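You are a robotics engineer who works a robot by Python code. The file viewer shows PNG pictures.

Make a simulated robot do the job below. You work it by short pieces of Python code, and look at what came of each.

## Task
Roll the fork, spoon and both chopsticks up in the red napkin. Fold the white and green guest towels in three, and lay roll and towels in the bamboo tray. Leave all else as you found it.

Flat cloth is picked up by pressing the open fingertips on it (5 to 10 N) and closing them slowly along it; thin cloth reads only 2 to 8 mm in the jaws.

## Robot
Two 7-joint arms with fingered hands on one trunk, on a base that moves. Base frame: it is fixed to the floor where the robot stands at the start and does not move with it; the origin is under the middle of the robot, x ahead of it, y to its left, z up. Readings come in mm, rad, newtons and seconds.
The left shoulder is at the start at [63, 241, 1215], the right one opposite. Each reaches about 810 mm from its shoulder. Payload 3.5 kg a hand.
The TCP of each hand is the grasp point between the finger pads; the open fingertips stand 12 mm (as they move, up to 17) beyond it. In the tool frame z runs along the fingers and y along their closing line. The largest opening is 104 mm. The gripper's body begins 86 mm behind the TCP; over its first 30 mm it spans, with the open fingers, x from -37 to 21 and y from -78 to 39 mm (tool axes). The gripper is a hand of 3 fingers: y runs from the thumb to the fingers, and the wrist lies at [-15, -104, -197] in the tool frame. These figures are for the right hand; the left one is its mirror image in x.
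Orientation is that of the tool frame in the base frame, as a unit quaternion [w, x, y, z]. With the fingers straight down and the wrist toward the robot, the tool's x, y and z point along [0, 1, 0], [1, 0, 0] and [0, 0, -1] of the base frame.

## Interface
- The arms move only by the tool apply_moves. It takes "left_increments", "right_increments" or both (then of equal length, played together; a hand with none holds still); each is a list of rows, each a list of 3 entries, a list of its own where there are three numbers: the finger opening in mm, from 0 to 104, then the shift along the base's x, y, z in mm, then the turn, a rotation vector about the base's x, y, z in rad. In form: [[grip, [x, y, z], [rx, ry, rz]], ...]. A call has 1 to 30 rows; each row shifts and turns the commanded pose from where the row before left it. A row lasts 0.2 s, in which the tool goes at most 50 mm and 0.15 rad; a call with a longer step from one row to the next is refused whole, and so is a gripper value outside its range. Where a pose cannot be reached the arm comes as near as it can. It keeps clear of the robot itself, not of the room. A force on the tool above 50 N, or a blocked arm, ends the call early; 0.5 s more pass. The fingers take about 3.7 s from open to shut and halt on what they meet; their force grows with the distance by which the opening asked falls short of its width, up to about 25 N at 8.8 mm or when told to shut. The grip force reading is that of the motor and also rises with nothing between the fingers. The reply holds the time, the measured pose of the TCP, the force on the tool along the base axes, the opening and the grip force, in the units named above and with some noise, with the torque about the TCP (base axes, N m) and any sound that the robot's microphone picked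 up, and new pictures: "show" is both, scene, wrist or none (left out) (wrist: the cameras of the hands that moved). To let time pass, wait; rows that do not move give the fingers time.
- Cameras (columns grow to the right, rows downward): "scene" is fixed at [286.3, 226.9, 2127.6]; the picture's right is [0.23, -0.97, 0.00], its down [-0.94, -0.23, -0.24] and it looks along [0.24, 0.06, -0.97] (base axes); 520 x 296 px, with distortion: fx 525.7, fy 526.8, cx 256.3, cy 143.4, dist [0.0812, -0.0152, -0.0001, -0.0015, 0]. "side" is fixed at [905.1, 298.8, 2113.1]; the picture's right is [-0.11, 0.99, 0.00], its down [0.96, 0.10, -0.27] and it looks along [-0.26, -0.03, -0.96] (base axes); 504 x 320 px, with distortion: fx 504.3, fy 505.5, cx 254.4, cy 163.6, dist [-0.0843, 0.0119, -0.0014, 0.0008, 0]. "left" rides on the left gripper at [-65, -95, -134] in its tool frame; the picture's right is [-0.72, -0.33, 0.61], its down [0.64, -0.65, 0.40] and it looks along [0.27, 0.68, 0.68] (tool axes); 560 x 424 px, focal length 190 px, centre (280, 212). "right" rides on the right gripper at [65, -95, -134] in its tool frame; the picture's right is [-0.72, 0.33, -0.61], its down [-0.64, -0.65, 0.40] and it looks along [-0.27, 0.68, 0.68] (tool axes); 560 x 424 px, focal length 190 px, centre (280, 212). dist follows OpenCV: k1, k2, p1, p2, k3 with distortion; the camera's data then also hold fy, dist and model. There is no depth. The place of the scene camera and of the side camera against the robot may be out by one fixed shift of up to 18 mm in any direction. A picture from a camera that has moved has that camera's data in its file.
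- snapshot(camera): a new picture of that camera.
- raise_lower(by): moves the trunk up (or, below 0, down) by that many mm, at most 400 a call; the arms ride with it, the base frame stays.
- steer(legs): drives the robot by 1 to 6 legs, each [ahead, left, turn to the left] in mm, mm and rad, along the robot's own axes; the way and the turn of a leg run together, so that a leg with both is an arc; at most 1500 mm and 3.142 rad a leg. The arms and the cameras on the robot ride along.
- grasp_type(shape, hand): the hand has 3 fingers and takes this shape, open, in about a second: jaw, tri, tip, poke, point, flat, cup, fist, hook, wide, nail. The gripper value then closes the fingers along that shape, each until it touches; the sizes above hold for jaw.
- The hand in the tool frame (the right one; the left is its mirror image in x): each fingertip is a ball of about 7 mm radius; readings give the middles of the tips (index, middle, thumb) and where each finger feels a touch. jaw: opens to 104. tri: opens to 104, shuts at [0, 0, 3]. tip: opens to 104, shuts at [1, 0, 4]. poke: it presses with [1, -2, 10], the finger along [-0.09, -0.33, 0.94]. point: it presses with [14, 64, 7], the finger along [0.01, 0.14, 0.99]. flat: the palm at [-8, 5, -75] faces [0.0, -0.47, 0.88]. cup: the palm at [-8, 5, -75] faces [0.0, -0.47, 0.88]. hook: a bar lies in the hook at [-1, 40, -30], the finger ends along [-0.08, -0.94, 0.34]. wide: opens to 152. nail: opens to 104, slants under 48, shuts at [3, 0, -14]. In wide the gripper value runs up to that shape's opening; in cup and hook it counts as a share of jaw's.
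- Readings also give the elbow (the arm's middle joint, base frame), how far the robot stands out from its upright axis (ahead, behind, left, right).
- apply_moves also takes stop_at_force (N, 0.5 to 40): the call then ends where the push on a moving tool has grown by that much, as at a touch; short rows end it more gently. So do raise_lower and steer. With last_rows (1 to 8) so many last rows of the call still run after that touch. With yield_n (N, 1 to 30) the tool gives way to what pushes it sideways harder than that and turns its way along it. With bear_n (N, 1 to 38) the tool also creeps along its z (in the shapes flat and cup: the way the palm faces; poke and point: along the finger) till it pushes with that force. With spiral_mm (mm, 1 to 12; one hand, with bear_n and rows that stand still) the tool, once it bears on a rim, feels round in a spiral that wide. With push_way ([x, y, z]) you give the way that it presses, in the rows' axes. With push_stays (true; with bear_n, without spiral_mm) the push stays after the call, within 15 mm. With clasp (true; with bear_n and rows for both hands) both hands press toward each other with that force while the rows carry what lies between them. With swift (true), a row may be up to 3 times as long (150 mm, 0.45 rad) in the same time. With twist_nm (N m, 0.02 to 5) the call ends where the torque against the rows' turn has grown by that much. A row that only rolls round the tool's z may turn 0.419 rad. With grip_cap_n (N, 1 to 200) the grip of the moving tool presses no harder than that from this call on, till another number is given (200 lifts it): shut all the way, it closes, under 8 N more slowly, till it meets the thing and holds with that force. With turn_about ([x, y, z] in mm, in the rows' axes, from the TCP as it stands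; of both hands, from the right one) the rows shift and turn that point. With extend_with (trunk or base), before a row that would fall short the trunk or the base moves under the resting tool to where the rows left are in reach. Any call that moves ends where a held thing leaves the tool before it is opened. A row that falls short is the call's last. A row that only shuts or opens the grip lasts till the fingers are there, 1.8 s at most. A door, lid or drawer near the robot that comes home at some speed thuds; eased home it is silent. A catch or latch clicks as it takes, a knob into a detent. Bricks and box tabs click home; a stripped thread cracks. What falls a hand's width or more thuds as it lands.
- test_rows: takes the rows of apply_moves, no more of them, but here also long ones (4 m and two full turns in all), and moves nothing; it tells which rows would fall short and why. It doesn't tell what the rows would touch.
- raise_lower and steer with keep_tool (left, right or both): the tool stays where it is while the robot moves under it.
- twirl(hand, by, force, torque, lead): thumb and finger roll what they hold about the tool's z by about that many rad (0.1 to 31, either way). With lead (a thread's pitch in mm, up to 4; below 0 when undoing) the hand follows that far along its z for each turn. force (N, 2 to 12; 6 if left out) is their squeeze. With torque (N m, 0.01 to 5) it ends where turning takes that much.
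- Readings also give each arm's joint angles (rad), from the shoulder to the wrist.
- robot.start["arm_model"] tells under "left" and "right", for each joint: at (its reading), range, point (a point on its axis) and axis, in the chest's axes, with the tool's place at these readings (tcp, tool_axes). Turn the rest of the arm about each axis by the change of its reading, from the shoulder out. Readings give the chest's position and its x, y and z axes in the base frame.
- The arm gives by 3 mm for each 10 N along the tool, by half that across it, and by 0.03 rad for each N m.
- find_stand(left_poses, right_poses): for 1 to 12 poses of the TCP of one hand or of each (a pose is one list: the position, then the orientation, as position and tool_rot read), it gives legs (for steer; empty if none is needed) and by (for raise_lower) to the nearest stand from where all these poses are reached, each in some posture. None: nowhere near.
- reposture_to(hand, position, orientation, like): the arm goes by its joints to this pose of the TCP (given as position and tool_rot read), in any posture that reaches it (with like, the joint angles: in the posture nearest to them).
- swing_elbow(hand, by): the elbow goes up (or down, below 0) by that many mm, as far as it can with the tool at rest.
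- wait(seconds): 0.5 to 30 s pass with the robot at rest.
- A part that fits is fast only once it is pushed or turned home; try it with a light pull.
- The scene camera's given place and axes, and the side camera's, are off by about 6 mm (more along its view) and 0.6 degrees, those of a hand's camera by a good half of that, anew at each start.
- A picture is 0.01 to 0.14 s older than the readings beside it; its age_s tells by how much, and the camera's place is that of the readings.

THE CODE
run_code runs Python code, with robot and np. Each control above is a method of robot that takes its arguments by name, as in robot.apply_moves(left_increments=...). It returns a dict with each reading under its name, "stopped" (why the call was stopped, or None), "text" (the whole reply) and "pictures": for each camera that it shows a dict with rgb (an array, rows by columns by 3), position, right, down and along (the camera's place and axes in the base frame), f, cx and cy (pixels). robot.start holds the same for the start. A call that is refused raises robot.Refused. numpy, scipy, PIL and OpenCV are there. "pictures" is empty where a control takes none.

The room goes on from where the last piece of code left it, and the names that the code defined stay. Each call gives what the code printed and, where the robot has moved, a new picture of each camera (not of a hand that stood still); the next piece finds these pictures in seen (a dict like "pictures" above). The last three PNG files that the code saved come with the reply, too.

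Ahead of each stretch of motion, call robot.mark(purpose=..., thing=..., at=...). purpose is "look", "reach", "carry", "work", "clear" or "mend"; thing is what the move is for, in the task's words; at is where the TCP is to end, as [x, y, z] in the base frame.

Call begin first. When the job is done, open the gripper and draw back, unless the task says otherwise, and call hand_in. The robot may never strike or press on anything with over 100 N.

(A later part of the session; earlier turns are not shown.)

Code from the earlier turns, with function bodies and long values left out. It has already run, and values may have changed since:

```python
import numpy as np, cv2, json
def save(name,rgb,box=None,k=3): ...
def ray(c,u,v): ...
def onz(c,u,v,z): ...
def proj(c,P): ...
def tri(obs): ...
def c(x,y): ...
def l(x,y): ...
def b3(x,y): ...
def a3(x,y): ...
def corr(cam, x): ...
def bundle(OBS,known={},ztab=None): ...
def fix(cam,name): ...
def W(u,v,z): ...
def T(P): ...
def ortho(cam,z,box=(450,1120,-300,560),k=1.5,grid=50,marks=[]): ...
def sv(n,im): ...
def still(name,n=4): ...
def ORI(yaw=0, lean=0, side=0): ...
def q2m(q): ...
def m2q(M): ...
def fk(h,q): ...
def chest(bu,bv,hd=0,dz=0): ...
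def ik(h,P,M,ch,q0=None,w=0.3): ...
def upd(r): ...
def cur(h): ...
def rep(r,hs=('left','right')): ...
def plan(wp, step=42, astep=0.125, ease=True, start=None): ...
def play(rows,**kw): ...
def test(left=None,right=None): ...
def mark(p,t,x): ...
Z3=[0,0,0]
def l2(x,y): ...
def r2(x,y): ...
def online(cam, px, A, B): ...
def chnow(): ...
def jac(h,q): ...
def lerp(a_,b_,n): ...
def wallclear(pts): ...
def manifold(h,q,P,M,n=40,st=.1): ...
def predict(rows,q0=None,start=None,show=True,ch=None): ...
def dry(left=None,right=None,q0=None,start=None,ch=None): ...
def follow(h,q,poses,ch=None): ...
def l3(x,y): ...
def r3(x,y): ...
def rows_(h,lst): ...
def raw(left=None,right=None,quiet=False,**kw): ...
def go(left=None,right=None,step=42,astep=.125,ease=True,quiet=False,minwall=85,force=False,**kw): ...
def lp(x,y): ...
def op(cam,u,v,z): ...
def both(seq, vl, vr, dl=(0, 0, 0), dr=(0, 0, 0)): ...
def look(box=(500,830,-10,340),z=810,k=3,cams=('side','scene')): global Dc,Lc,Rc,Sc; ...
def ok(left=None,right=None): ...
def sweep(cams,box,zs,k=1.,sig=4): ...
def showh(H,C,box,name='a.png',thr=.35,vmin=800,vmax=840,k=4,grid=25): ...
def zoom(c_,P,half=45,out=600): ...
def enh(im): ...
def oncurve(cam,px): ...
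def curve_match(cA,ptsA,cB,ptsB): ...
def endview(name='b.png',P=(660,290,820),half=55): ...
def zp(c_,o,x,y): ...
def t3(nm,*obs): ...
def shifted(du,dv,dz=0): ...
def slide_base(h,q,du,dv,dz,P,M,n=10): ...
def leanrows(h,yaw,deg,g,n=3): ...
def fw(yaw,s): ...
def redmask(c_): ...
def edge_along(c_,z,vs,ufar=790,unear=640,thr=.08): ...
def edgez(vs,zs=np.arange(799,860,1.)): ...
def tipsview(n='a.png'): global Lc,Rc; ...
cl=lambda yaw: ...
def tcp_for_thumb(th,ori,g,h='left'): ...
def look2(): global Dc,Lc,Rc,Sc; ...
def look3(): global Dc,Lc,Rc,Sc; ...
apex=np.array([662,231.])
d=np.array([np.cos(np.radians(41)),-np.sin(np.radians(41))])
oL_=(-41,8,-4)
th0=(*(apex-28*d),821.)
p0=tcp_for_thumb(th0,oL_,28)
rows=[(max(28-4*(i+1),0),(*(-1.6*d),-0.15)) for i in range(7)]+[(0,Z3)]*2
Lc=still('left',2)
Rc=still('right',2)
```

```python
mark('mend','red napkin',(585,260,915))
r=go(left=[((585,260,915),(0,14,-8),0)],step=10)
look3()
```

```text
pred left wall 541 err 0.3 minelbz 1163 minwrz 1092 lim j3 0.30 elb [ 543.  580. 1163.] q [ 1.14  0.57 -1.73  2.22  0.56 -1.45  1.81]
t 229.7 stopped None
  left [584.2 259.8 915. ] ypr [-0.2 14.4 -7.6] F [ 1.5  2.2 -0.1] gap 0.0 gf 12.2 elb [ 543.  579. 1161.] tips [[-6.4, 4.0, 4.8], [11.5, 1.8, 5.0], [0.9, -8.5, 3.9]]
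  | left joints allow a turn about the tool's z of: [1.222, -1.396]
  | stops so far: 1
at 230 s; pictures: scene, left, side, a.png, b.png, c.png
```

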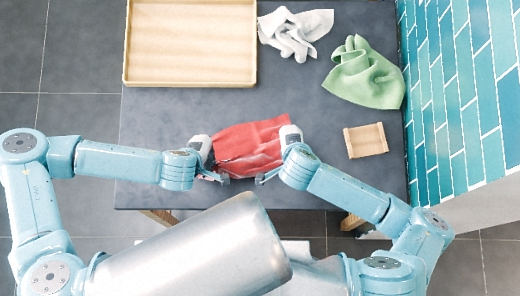

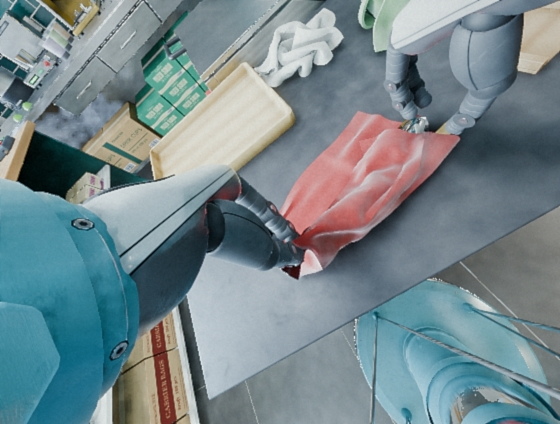

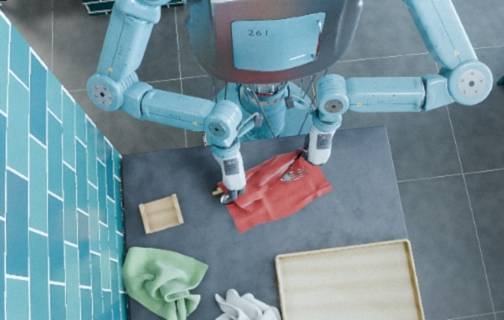

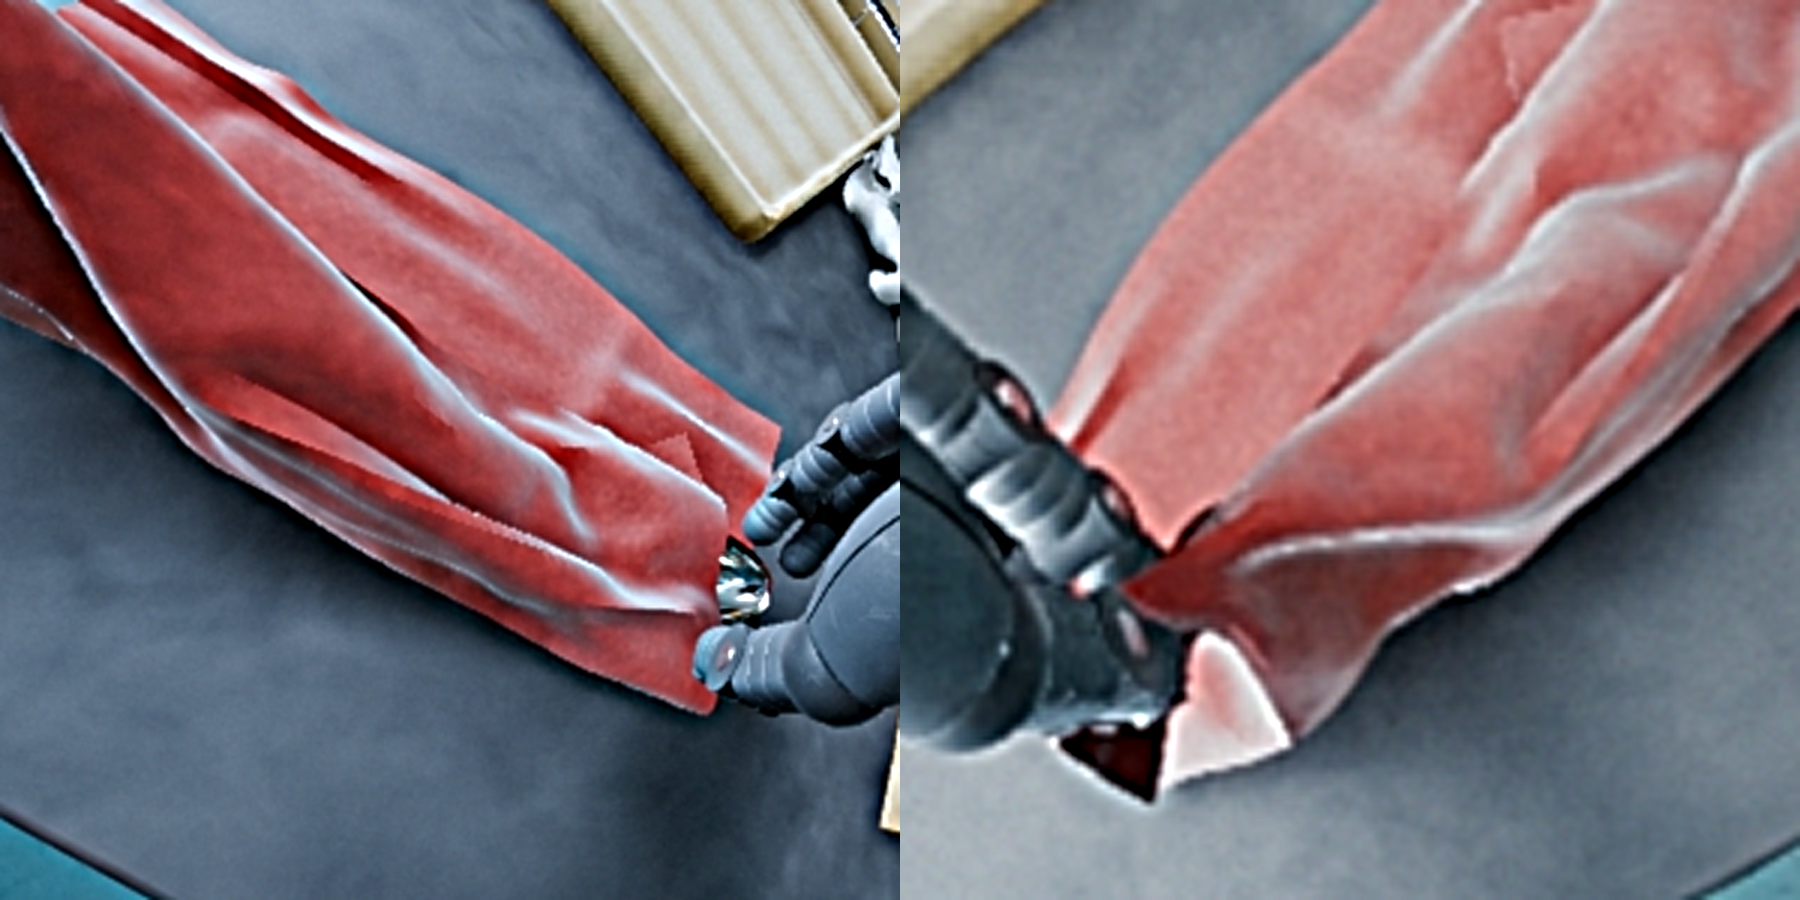

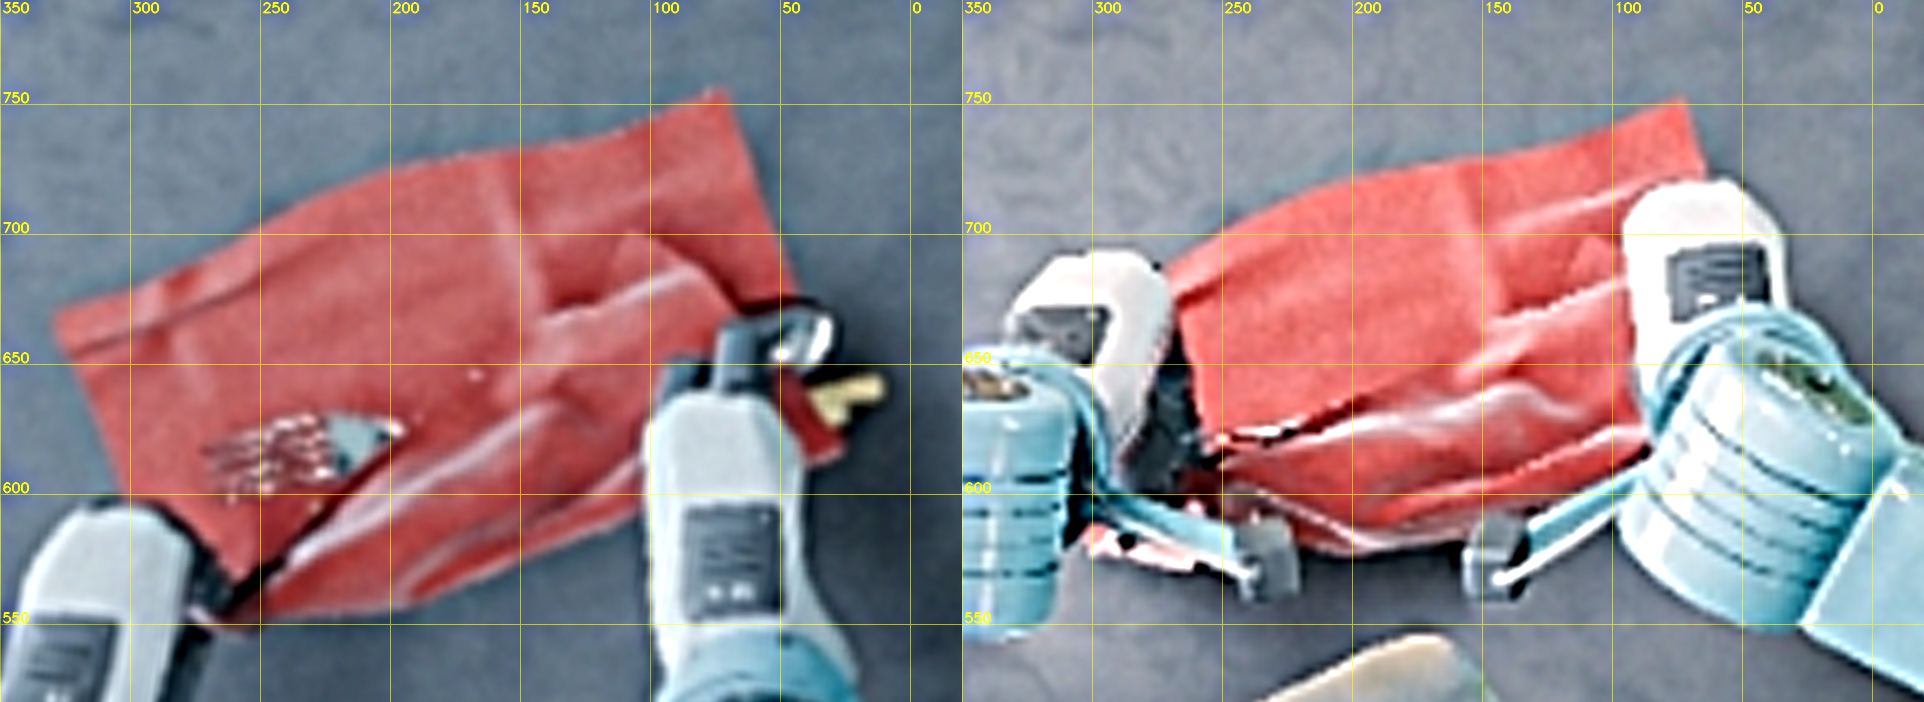

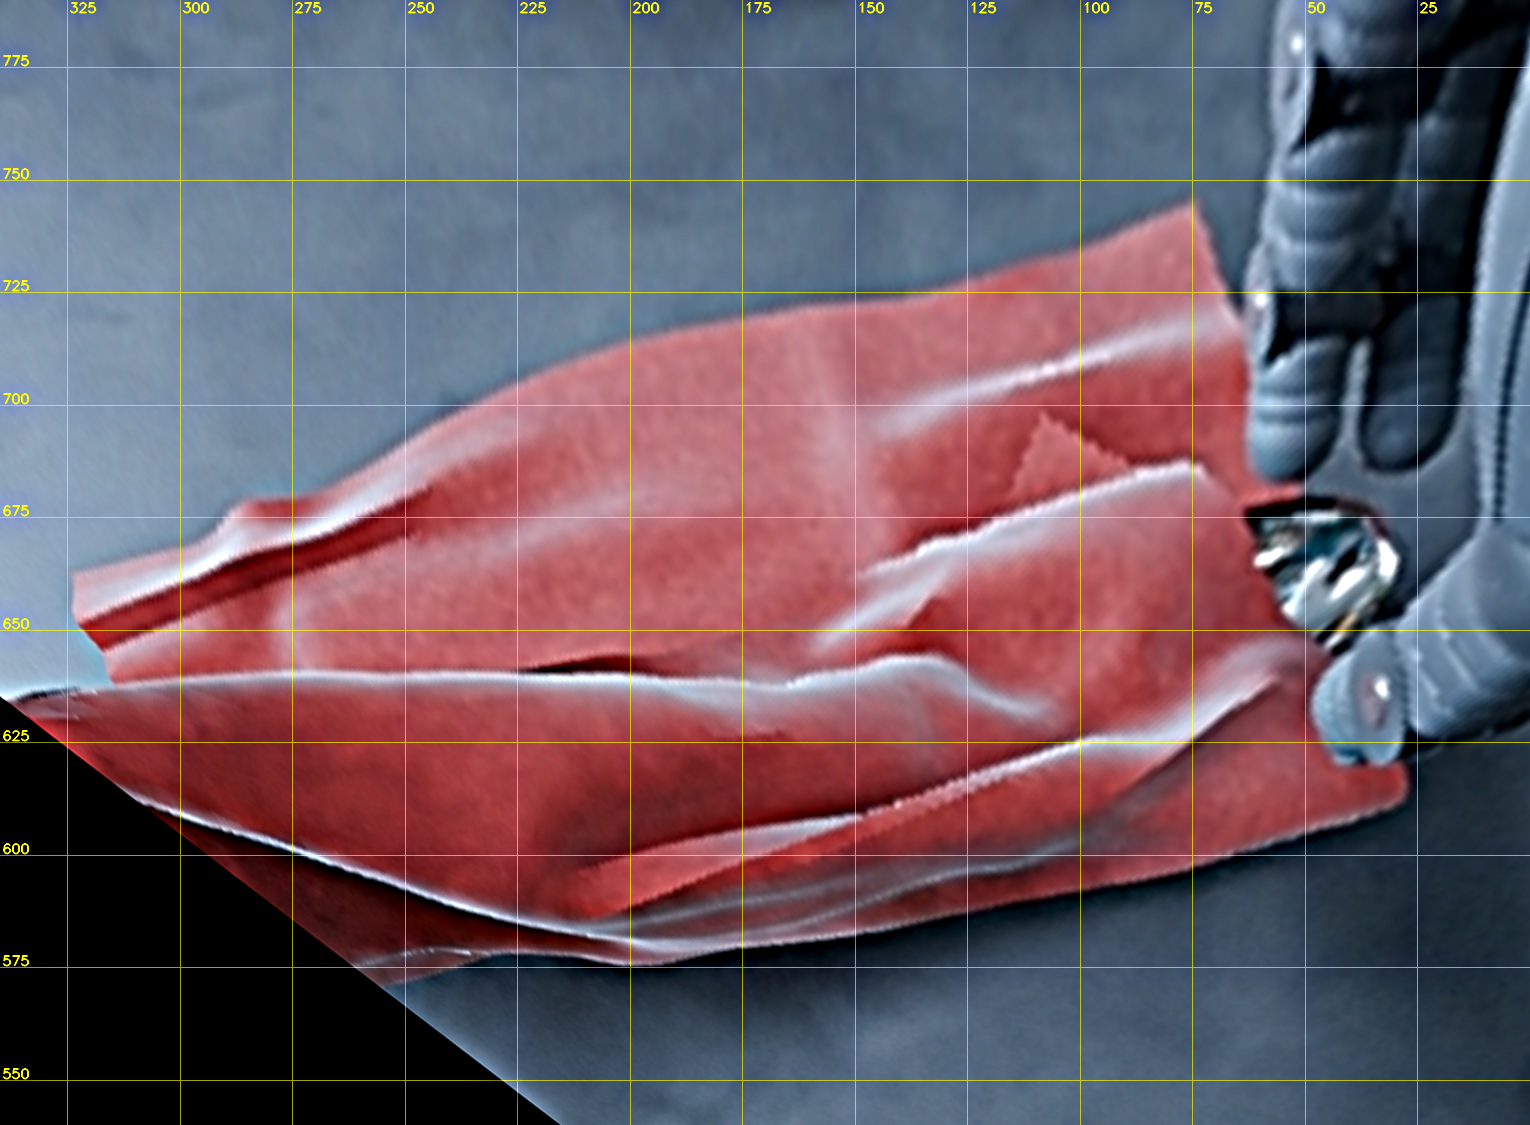

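```python
Lc=still('left',4);Rc=still('right',4);Dc=still('side',4)
iL2,oL2=zoom(Lc,(665,100,815),30,900);iR2,oR2=zoom(Rc,(665,100,815),50,900)
sv('a.png',np.hstack([enh(iL2),enh(iR2)]))
box=(590,730,20,190)
H,C=sweep([Lc,Rc],box,np.arange(800,845,1.5),1.5,3)
showh(H,C,box,'b.png',.3,800,840,6,25)
iD,oD=zoom(Dc,(650,140,815),50,1000);sv('c.png',enh(iD))
```

```text
at 230 s; pictures: a.png, b.png, c.png
```

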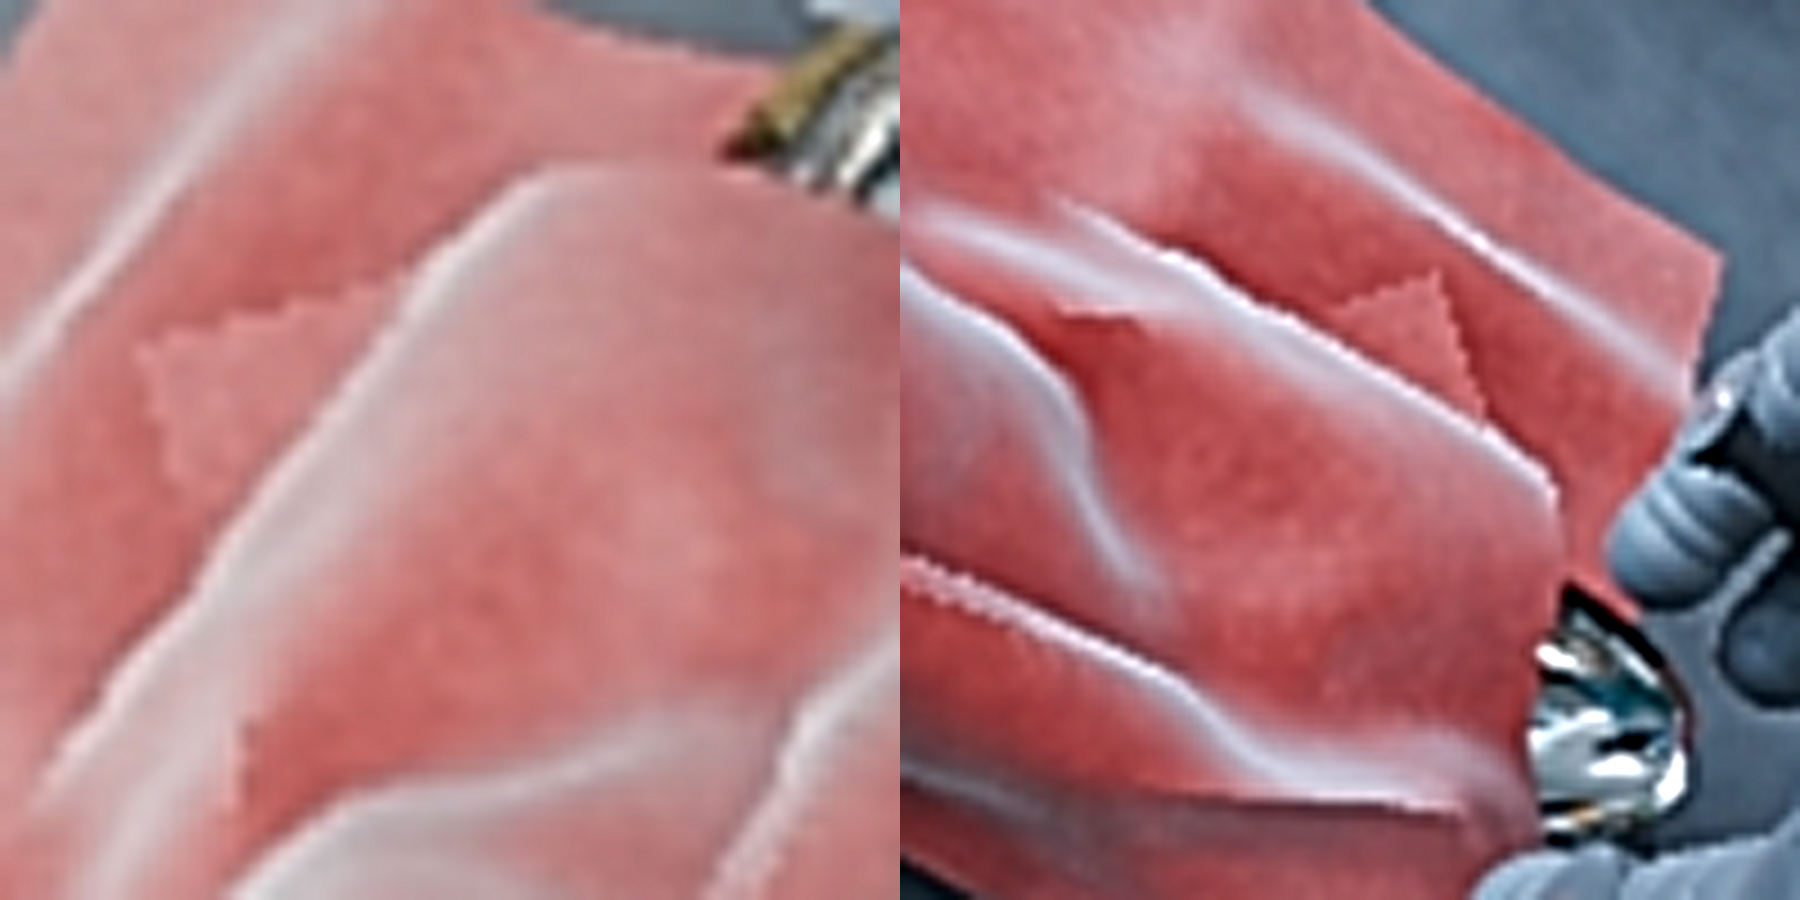

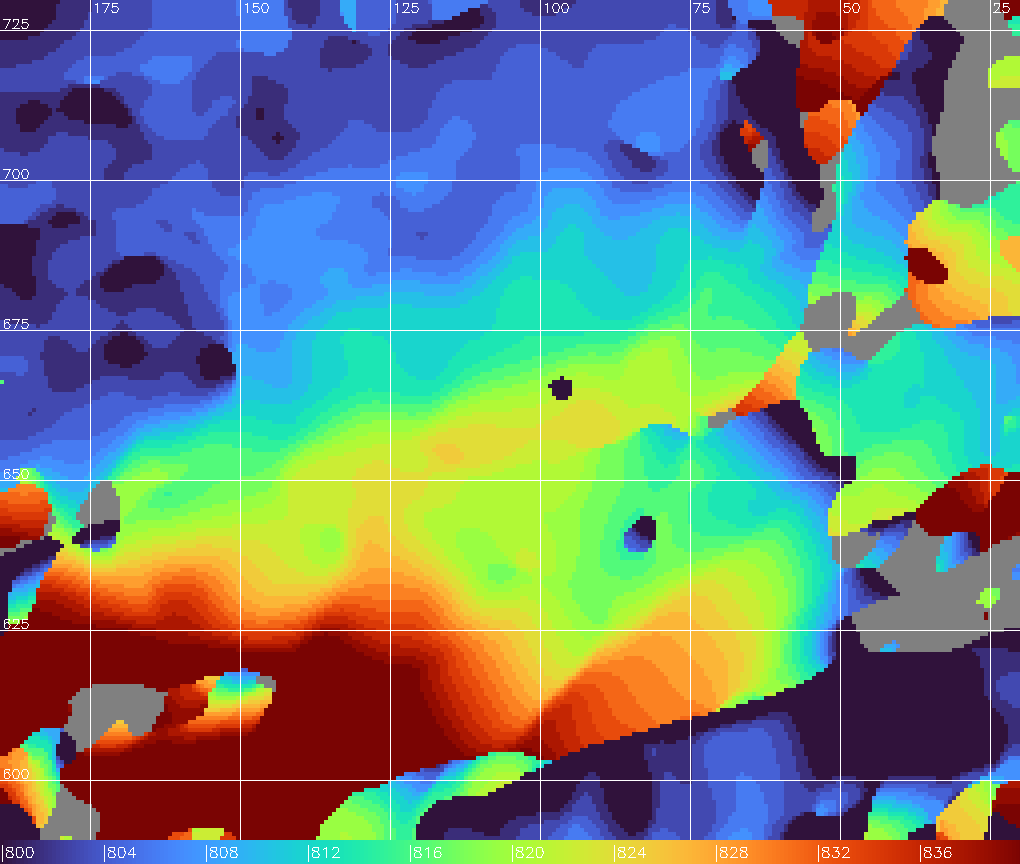

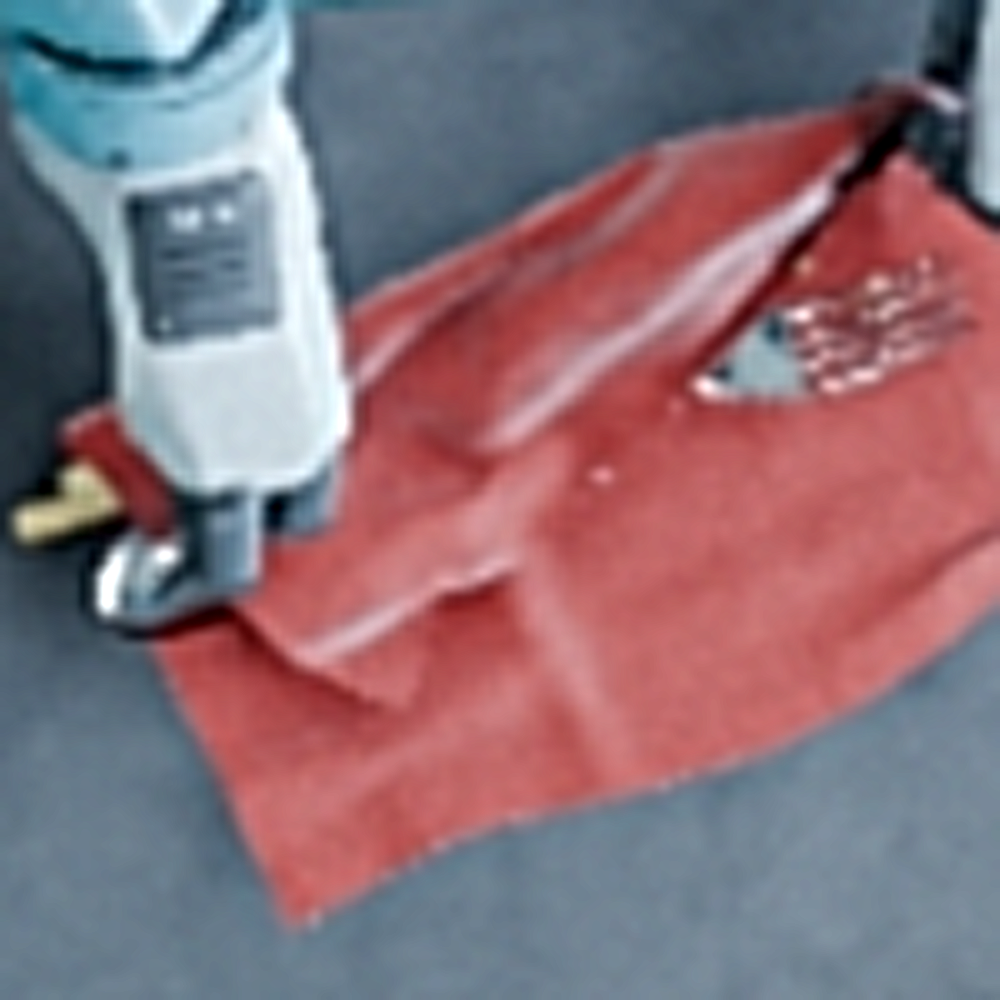

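```python
oR_=(10,8,-4)
p1=tcp_for_thumb((650,90,824),oR_,30);print(p1)
wp=dict(right=[(p1+np.array([-3,0,22]),oR_,30),(p1,oR_,30)])
rows=plan(wp,30,.125,True);pr=predict(rows,show=True)
print(robot.test_rows(**rows)['text'])
```

```text
[672.8   94.23 823.76]
  pred right wall 92 err 0.2 minelbz 1046 minwrz 1034 lim j3 0.46 elb [ 440. -151. 1046.] q [ 0.5   0.46 -1.05  1.79  0.17 -1.33  0.87]
every row is in reach
right fingertips at the last pose, as now bent (base frame): [[651.0, 260.0, 816.0], [658.0, 245.0, 818.0], [612.0, 237.0, 824.0]]
at 230 s; pictures: scene, side
```

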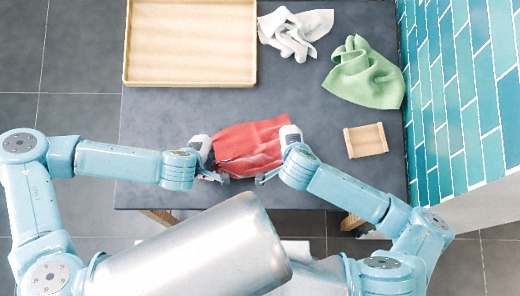

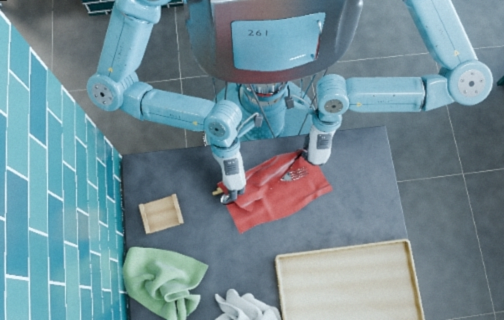

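```python
mark('mend','red napkin',p1)
r=go(right=[(p1+np.array([-3,0,20]),oR_,30)],step=30,ease=False,quiet=True)
r=go(right=[(p1,oR_,30)],stop_at_force=4,grip_cap_n=10)
Lc=still('left',2);Rc=still('right',2)
sv('a.png',np.hstack([enh(zoom(Lc,(665,100,815),35,900)[0]),enh(zoom(Rc,(665,100,815),55,900)[0])]))
```

```text
pred right wall 99 err 0.2 minelbz 1046 minwrz 1034 lim j5 0.65 elb [ 439. -150. 1046.] q [ 0.5   0.45 -1.04  1.79  0.17 -1.33  0.86]
t 232.4 stopped None
  right [672.6  94.7 823.7] ypr [10.2  8.  -4. ] F [-0.6  0.   1.5] gap 29.3 gf 0.0 elb [ 440. -150. 1047.] tips [[5.8, 22.1, 4.1], [-11.5, 22.2, 3.8], [0.1, -23.0, 3.2]]
  | right joints allow a turn about the tool's z of: [1.396, -2.443]
  | stops so far: 1
at 233 s; pictures: scene, right, side, a.png
```

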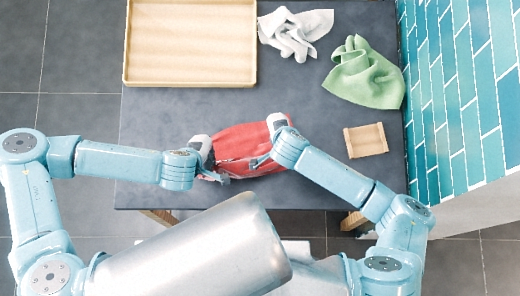

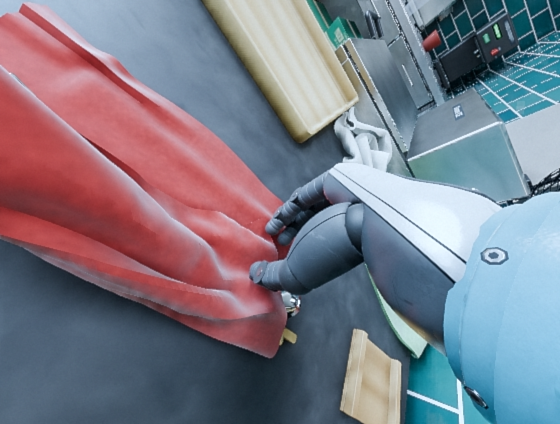

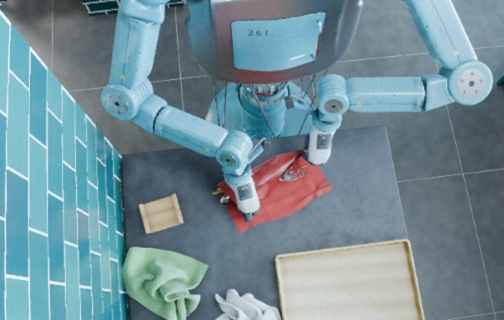

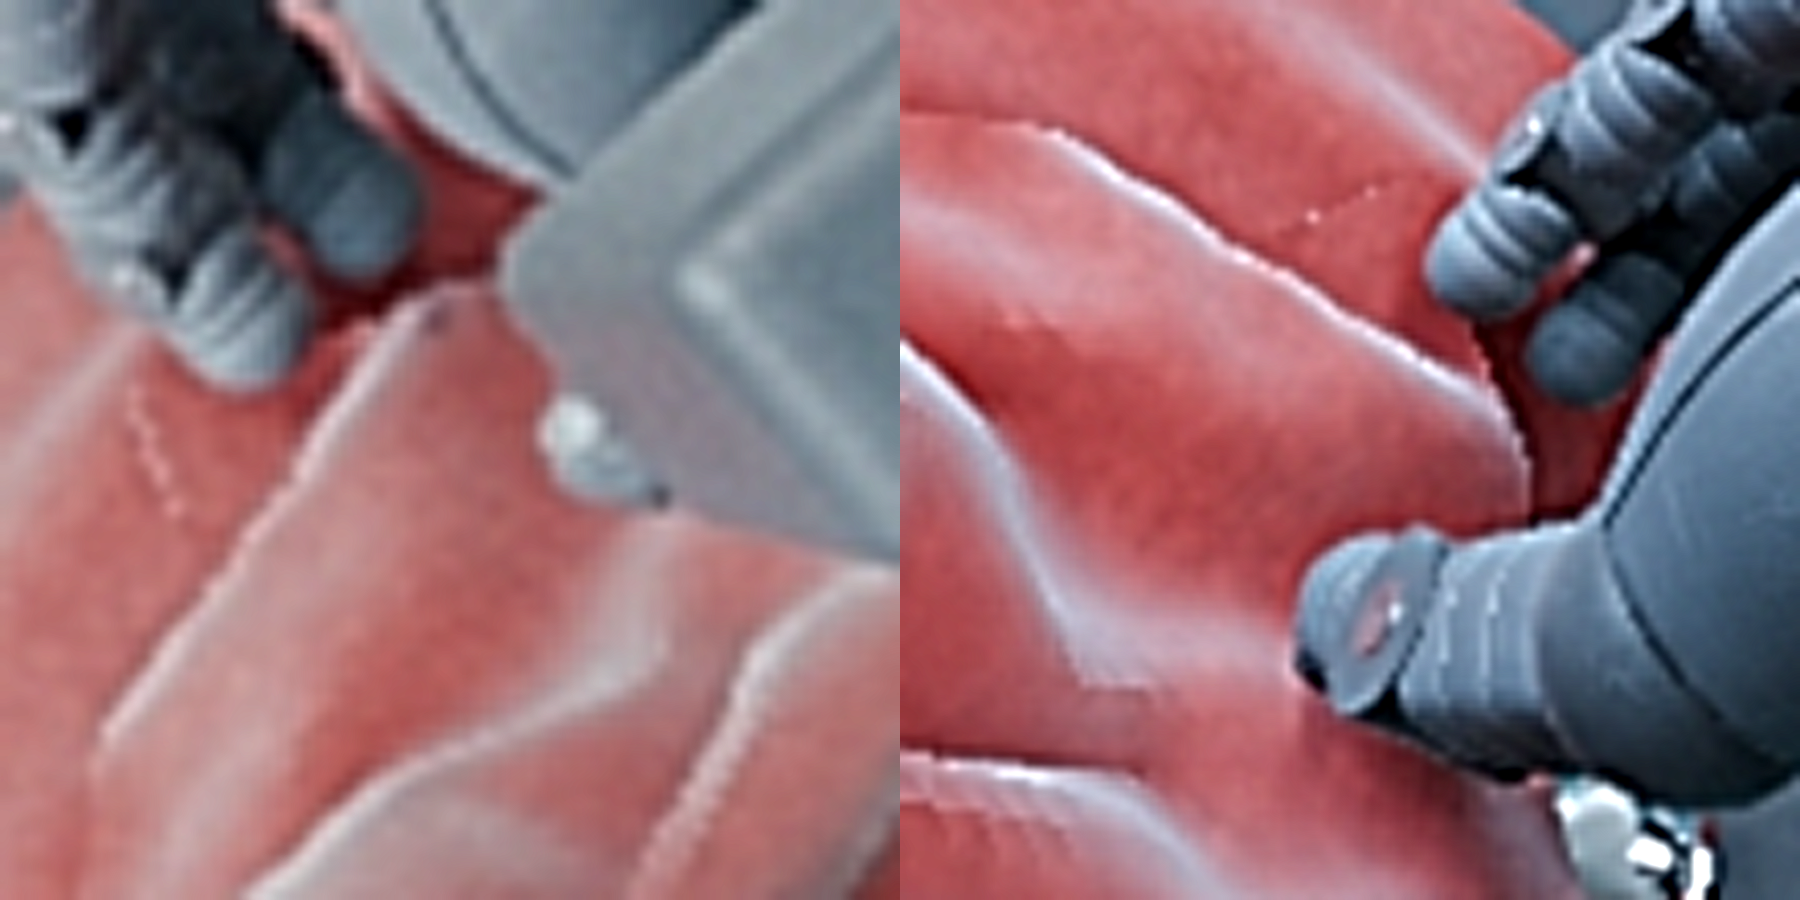

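```python
dz=[-1.2,-1.2,-1.0,-.6,-.3,0,0,0]
rows=[(max(30-4*(i+1),0),(-0.3,0.45,dz[i])) for i in range(8)]+[(0,Z3)]*2
r=raw(right=rows,grip_cap_n=12)
Lc=still('left',2);Rc=still('right',2)
sv('a.png',np.hstack([enh(zoom(Lc,(665,100,815),35,900)[0]),enh(zoom(Rc,(665,100,815),55,900)[0])]))
```

```text
t 238.4 stopped None
  right [670.1  98.9 819.9] ypr [10.2  8.  -4. ] F [-0.5  0.   0.5] gap 0.0 gf 3.3 elb [ 439. -147. 1045.] tips [[7.0, 3.9, 4.3], [-11.5, 3.0, 3.8], [-1.0, -5.1, 3.2]]
  | left_mean force: [0.29, 2.74, 0.75]
  | right_mean force: [-0.48, -0.14, 0.64]
  | right joints allow a turn about the tool's z of: [1.396, -2.443]
  | stops so far: 1
at 239 s; pictures: scene, right, side, a.png
```

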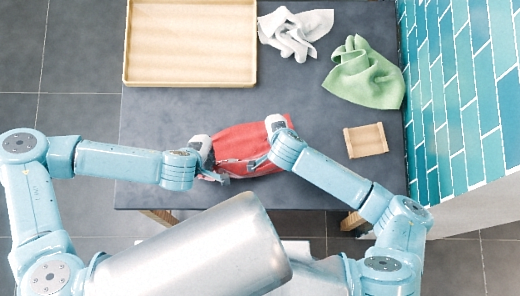

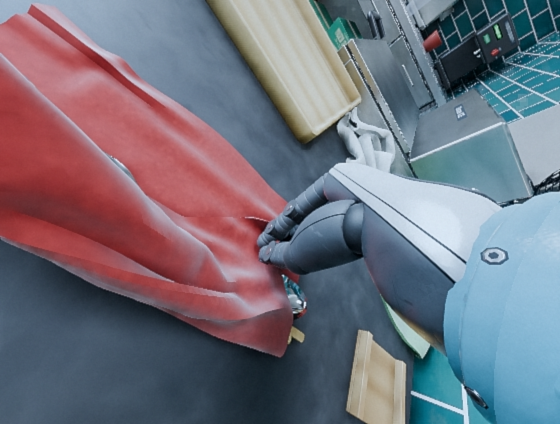

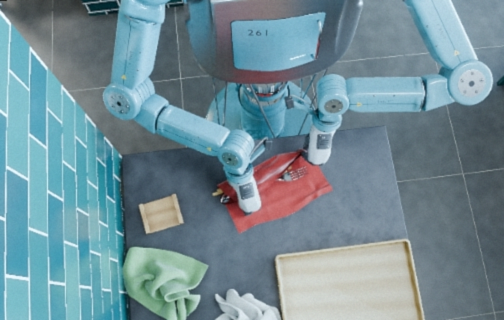

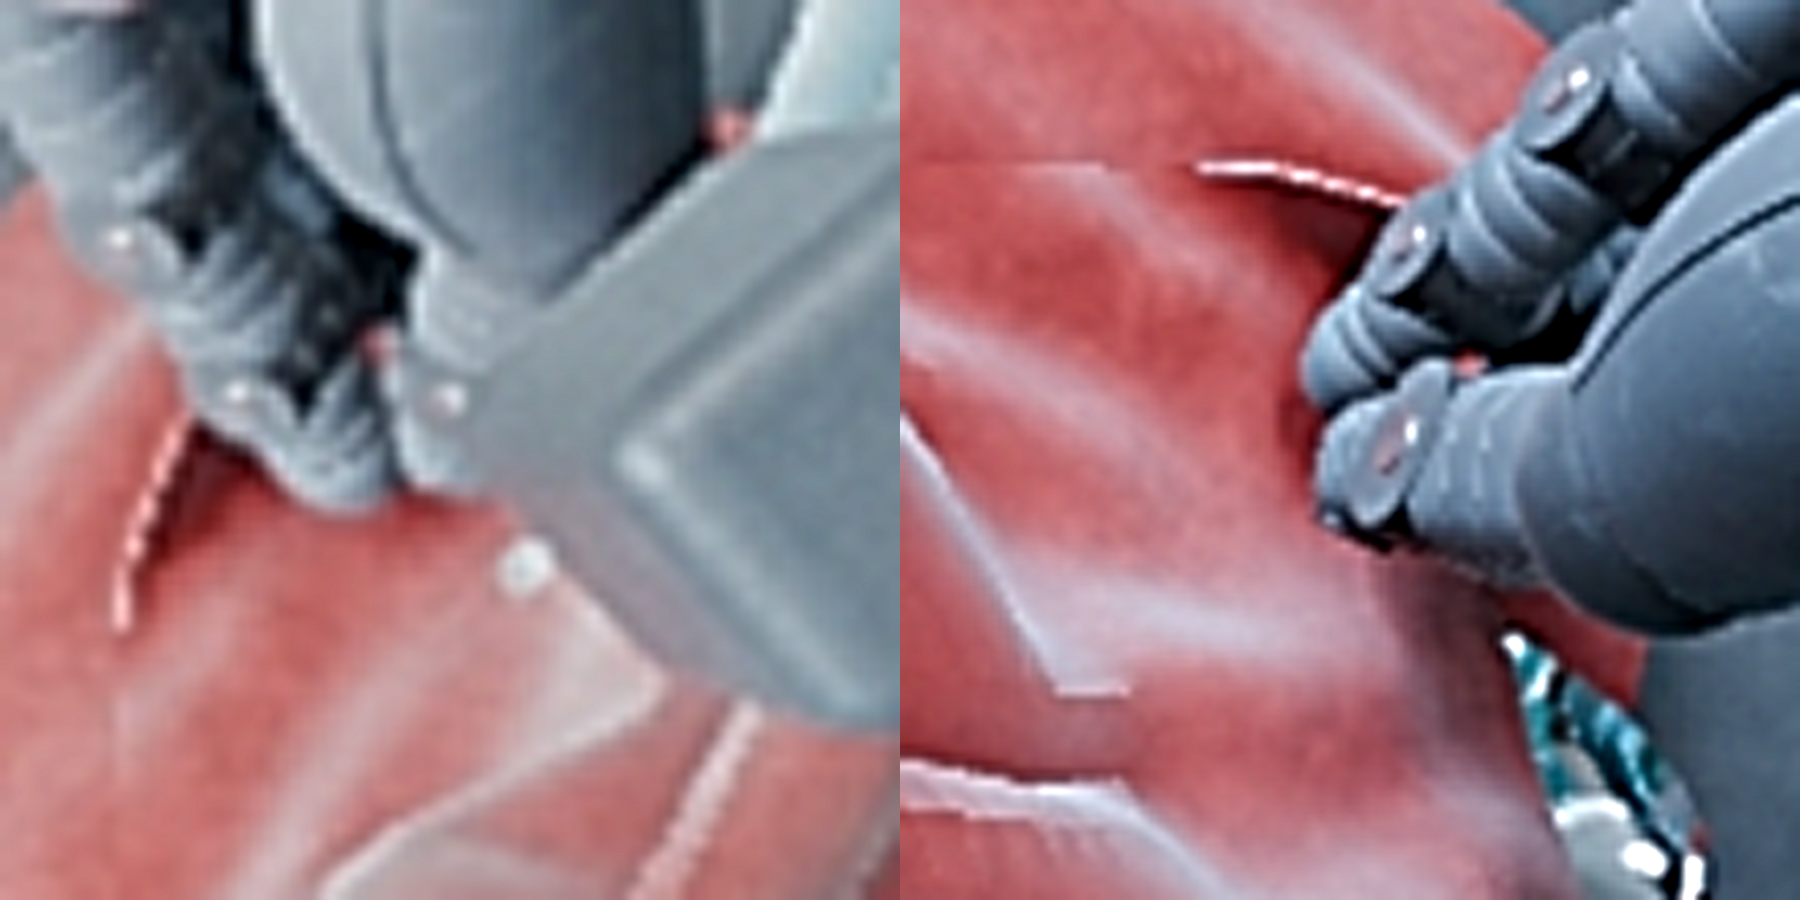

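```python
Lc=still('left',4);Rc=still('right',4);Dc=still('side',4)
iL2,oL2=zoom(Lc,(675,110,815),25,900);iR2,oR2=zoom(Rc,(675,110,815),45,900)
sv('a.png',np.hstack([enh(iL2),enh(iR2)]))
iD,oD=zoom(Dc,(650,140,815),50,1000);sv('c.png',enh(iD))
```

```text
at 243 s; pictures: a.png, c.png
```

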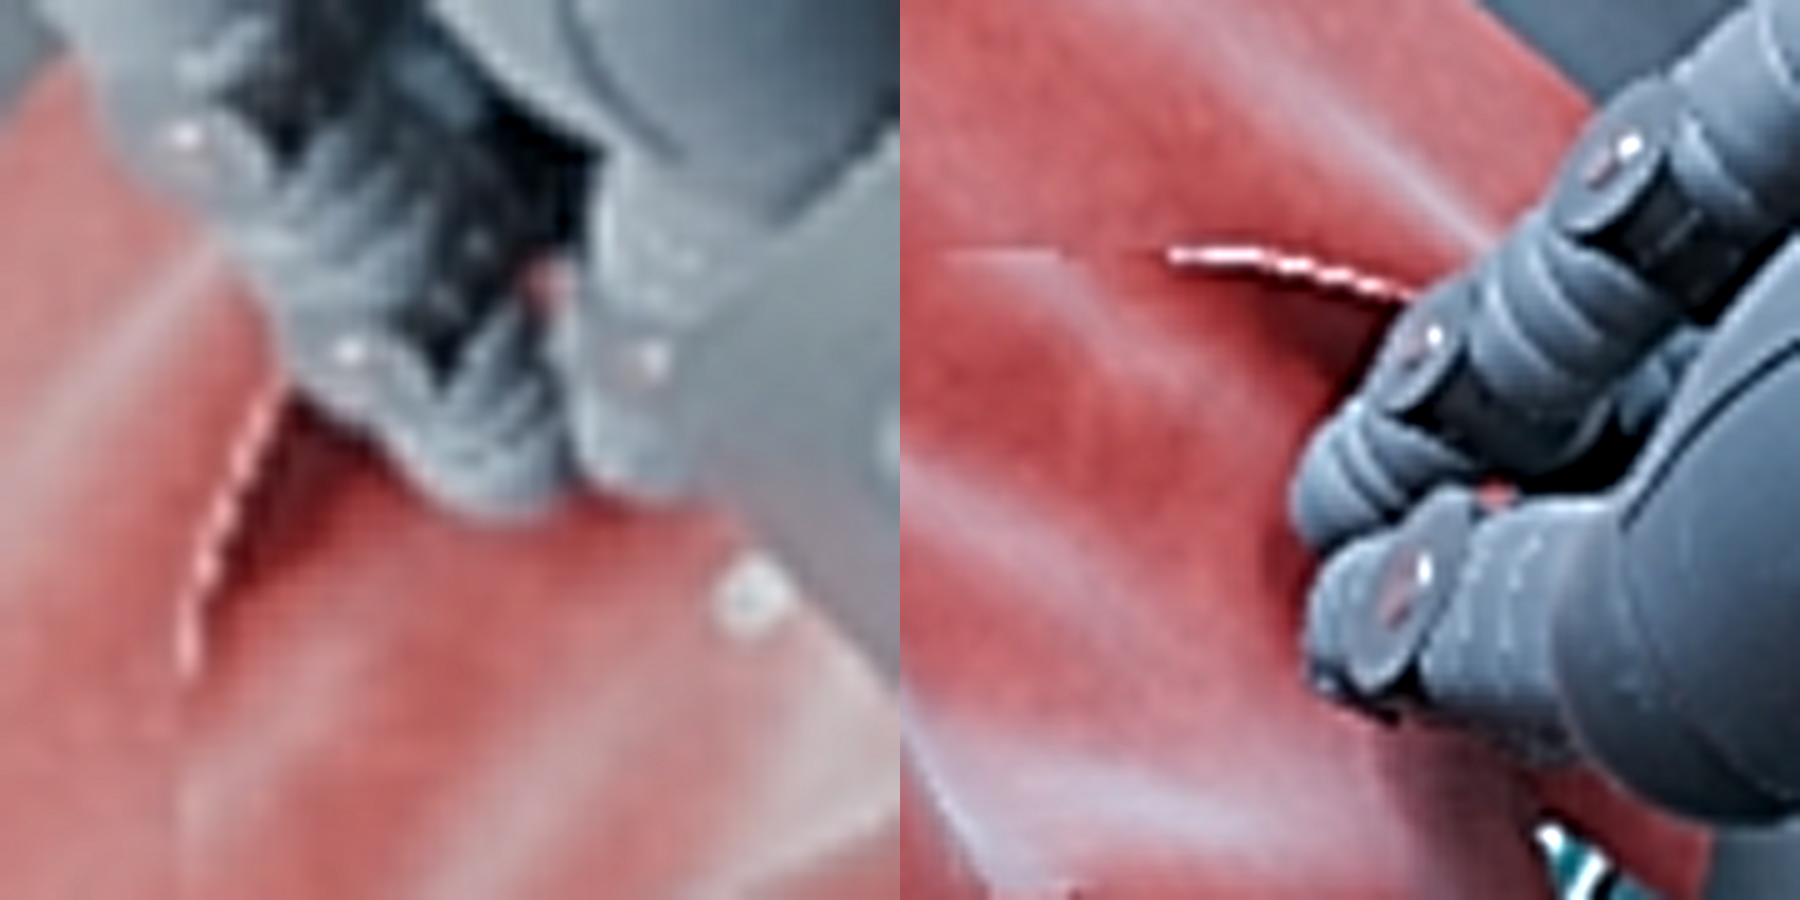

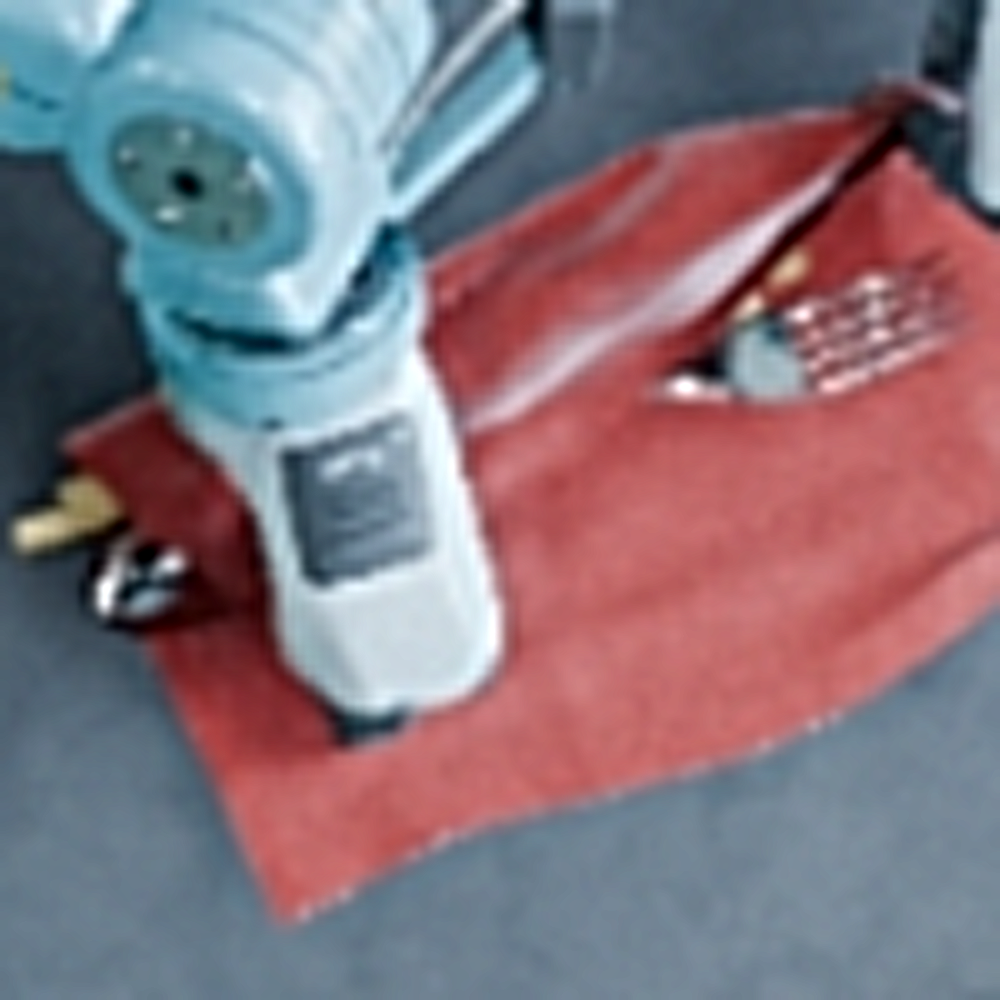

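```python
from scipy.interpolate import interp1d
Lp=np.array([(185,780),(190,660),(205,570),(230,505),(255,440),(280,390)],float)
f=interp1d(np.arange(len(Lp)),Lp,axis=0)
for rp in [(100,255),(275,255),(350,255),(420,270),(510,295)]:
    best=None
    for s in np.linspace(0,len(Lp)-1,101):
        X,e=tri([zp(Lc,oL2,*f(s)),zp(Rc,oR2,*rp)])
        if best is None or e[0]<best[1][0]: best=(T(X).round(1),e,s)
    print(rp,best)
```

```text
(100, 255) (array([660.3, 144.7, 819.9]), [2.2, 2.2], np.float64(0.0))
(275, 255) (array([679.4, 133.1, 805.4]), [0.0, 0.0], np.float64(1.0))
(350, 255) (array([682. , 129.3, 811.3]), [0.1, 0.1], np.float64(1.9500000000000002))
(420, 270) (array([683.3, 124.7, 817.1]), [0.0, 0.0], np.float64(3.25))
(510, 295) (array([685.8, 118.3, 821.9]), [0.3, 0.3], np.float64(5.0))
at 243 s; pictures: none, as the robot has not moved
```

```python
mark('mend','red napkin',(680,110,852))
r=go(right=[((669,100,838),(10,8,-4),12),((680,110,852),(12,8,-4),26)],step=10)
Lc=still('left',4);Rc=still('right',4);Dc=still('side',4)
iL2,oL2=zoom(Lc,(675,110,815),28,900);iR2,oR2=zoom(Rc,(675,110,815),45,900)
sv('a.png',np.hstack([enh(iL2),enh(iR2)]))
```

```text
pred right wall 100 err 0.1 minelbz 1046 minwrz 1035 lim j5 0.61 elb [ 455. -142. 1052.] q [ 0.56  0.43 -1.05  1.82  0.22 -1.4   0.83]
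t 244.5 stopped None
  right [680.2 109.5 852. ] ypr [11.5  7.8 -4. ] F [-0.7 -0.3  0.4] gap 25.5 gf 0.0 elb [ 453. -142. 1051.] tips [[6.5, 19.7, 4.3], [-10.7, 20.3, 4.0], [-0.1, -20.9, 3.3]]
  | right joints allow a turn about the tool's z of: [1.222, -2.618]
  | stops so far: 1
at 245 s; pictures: scene, right, side, a.png
```

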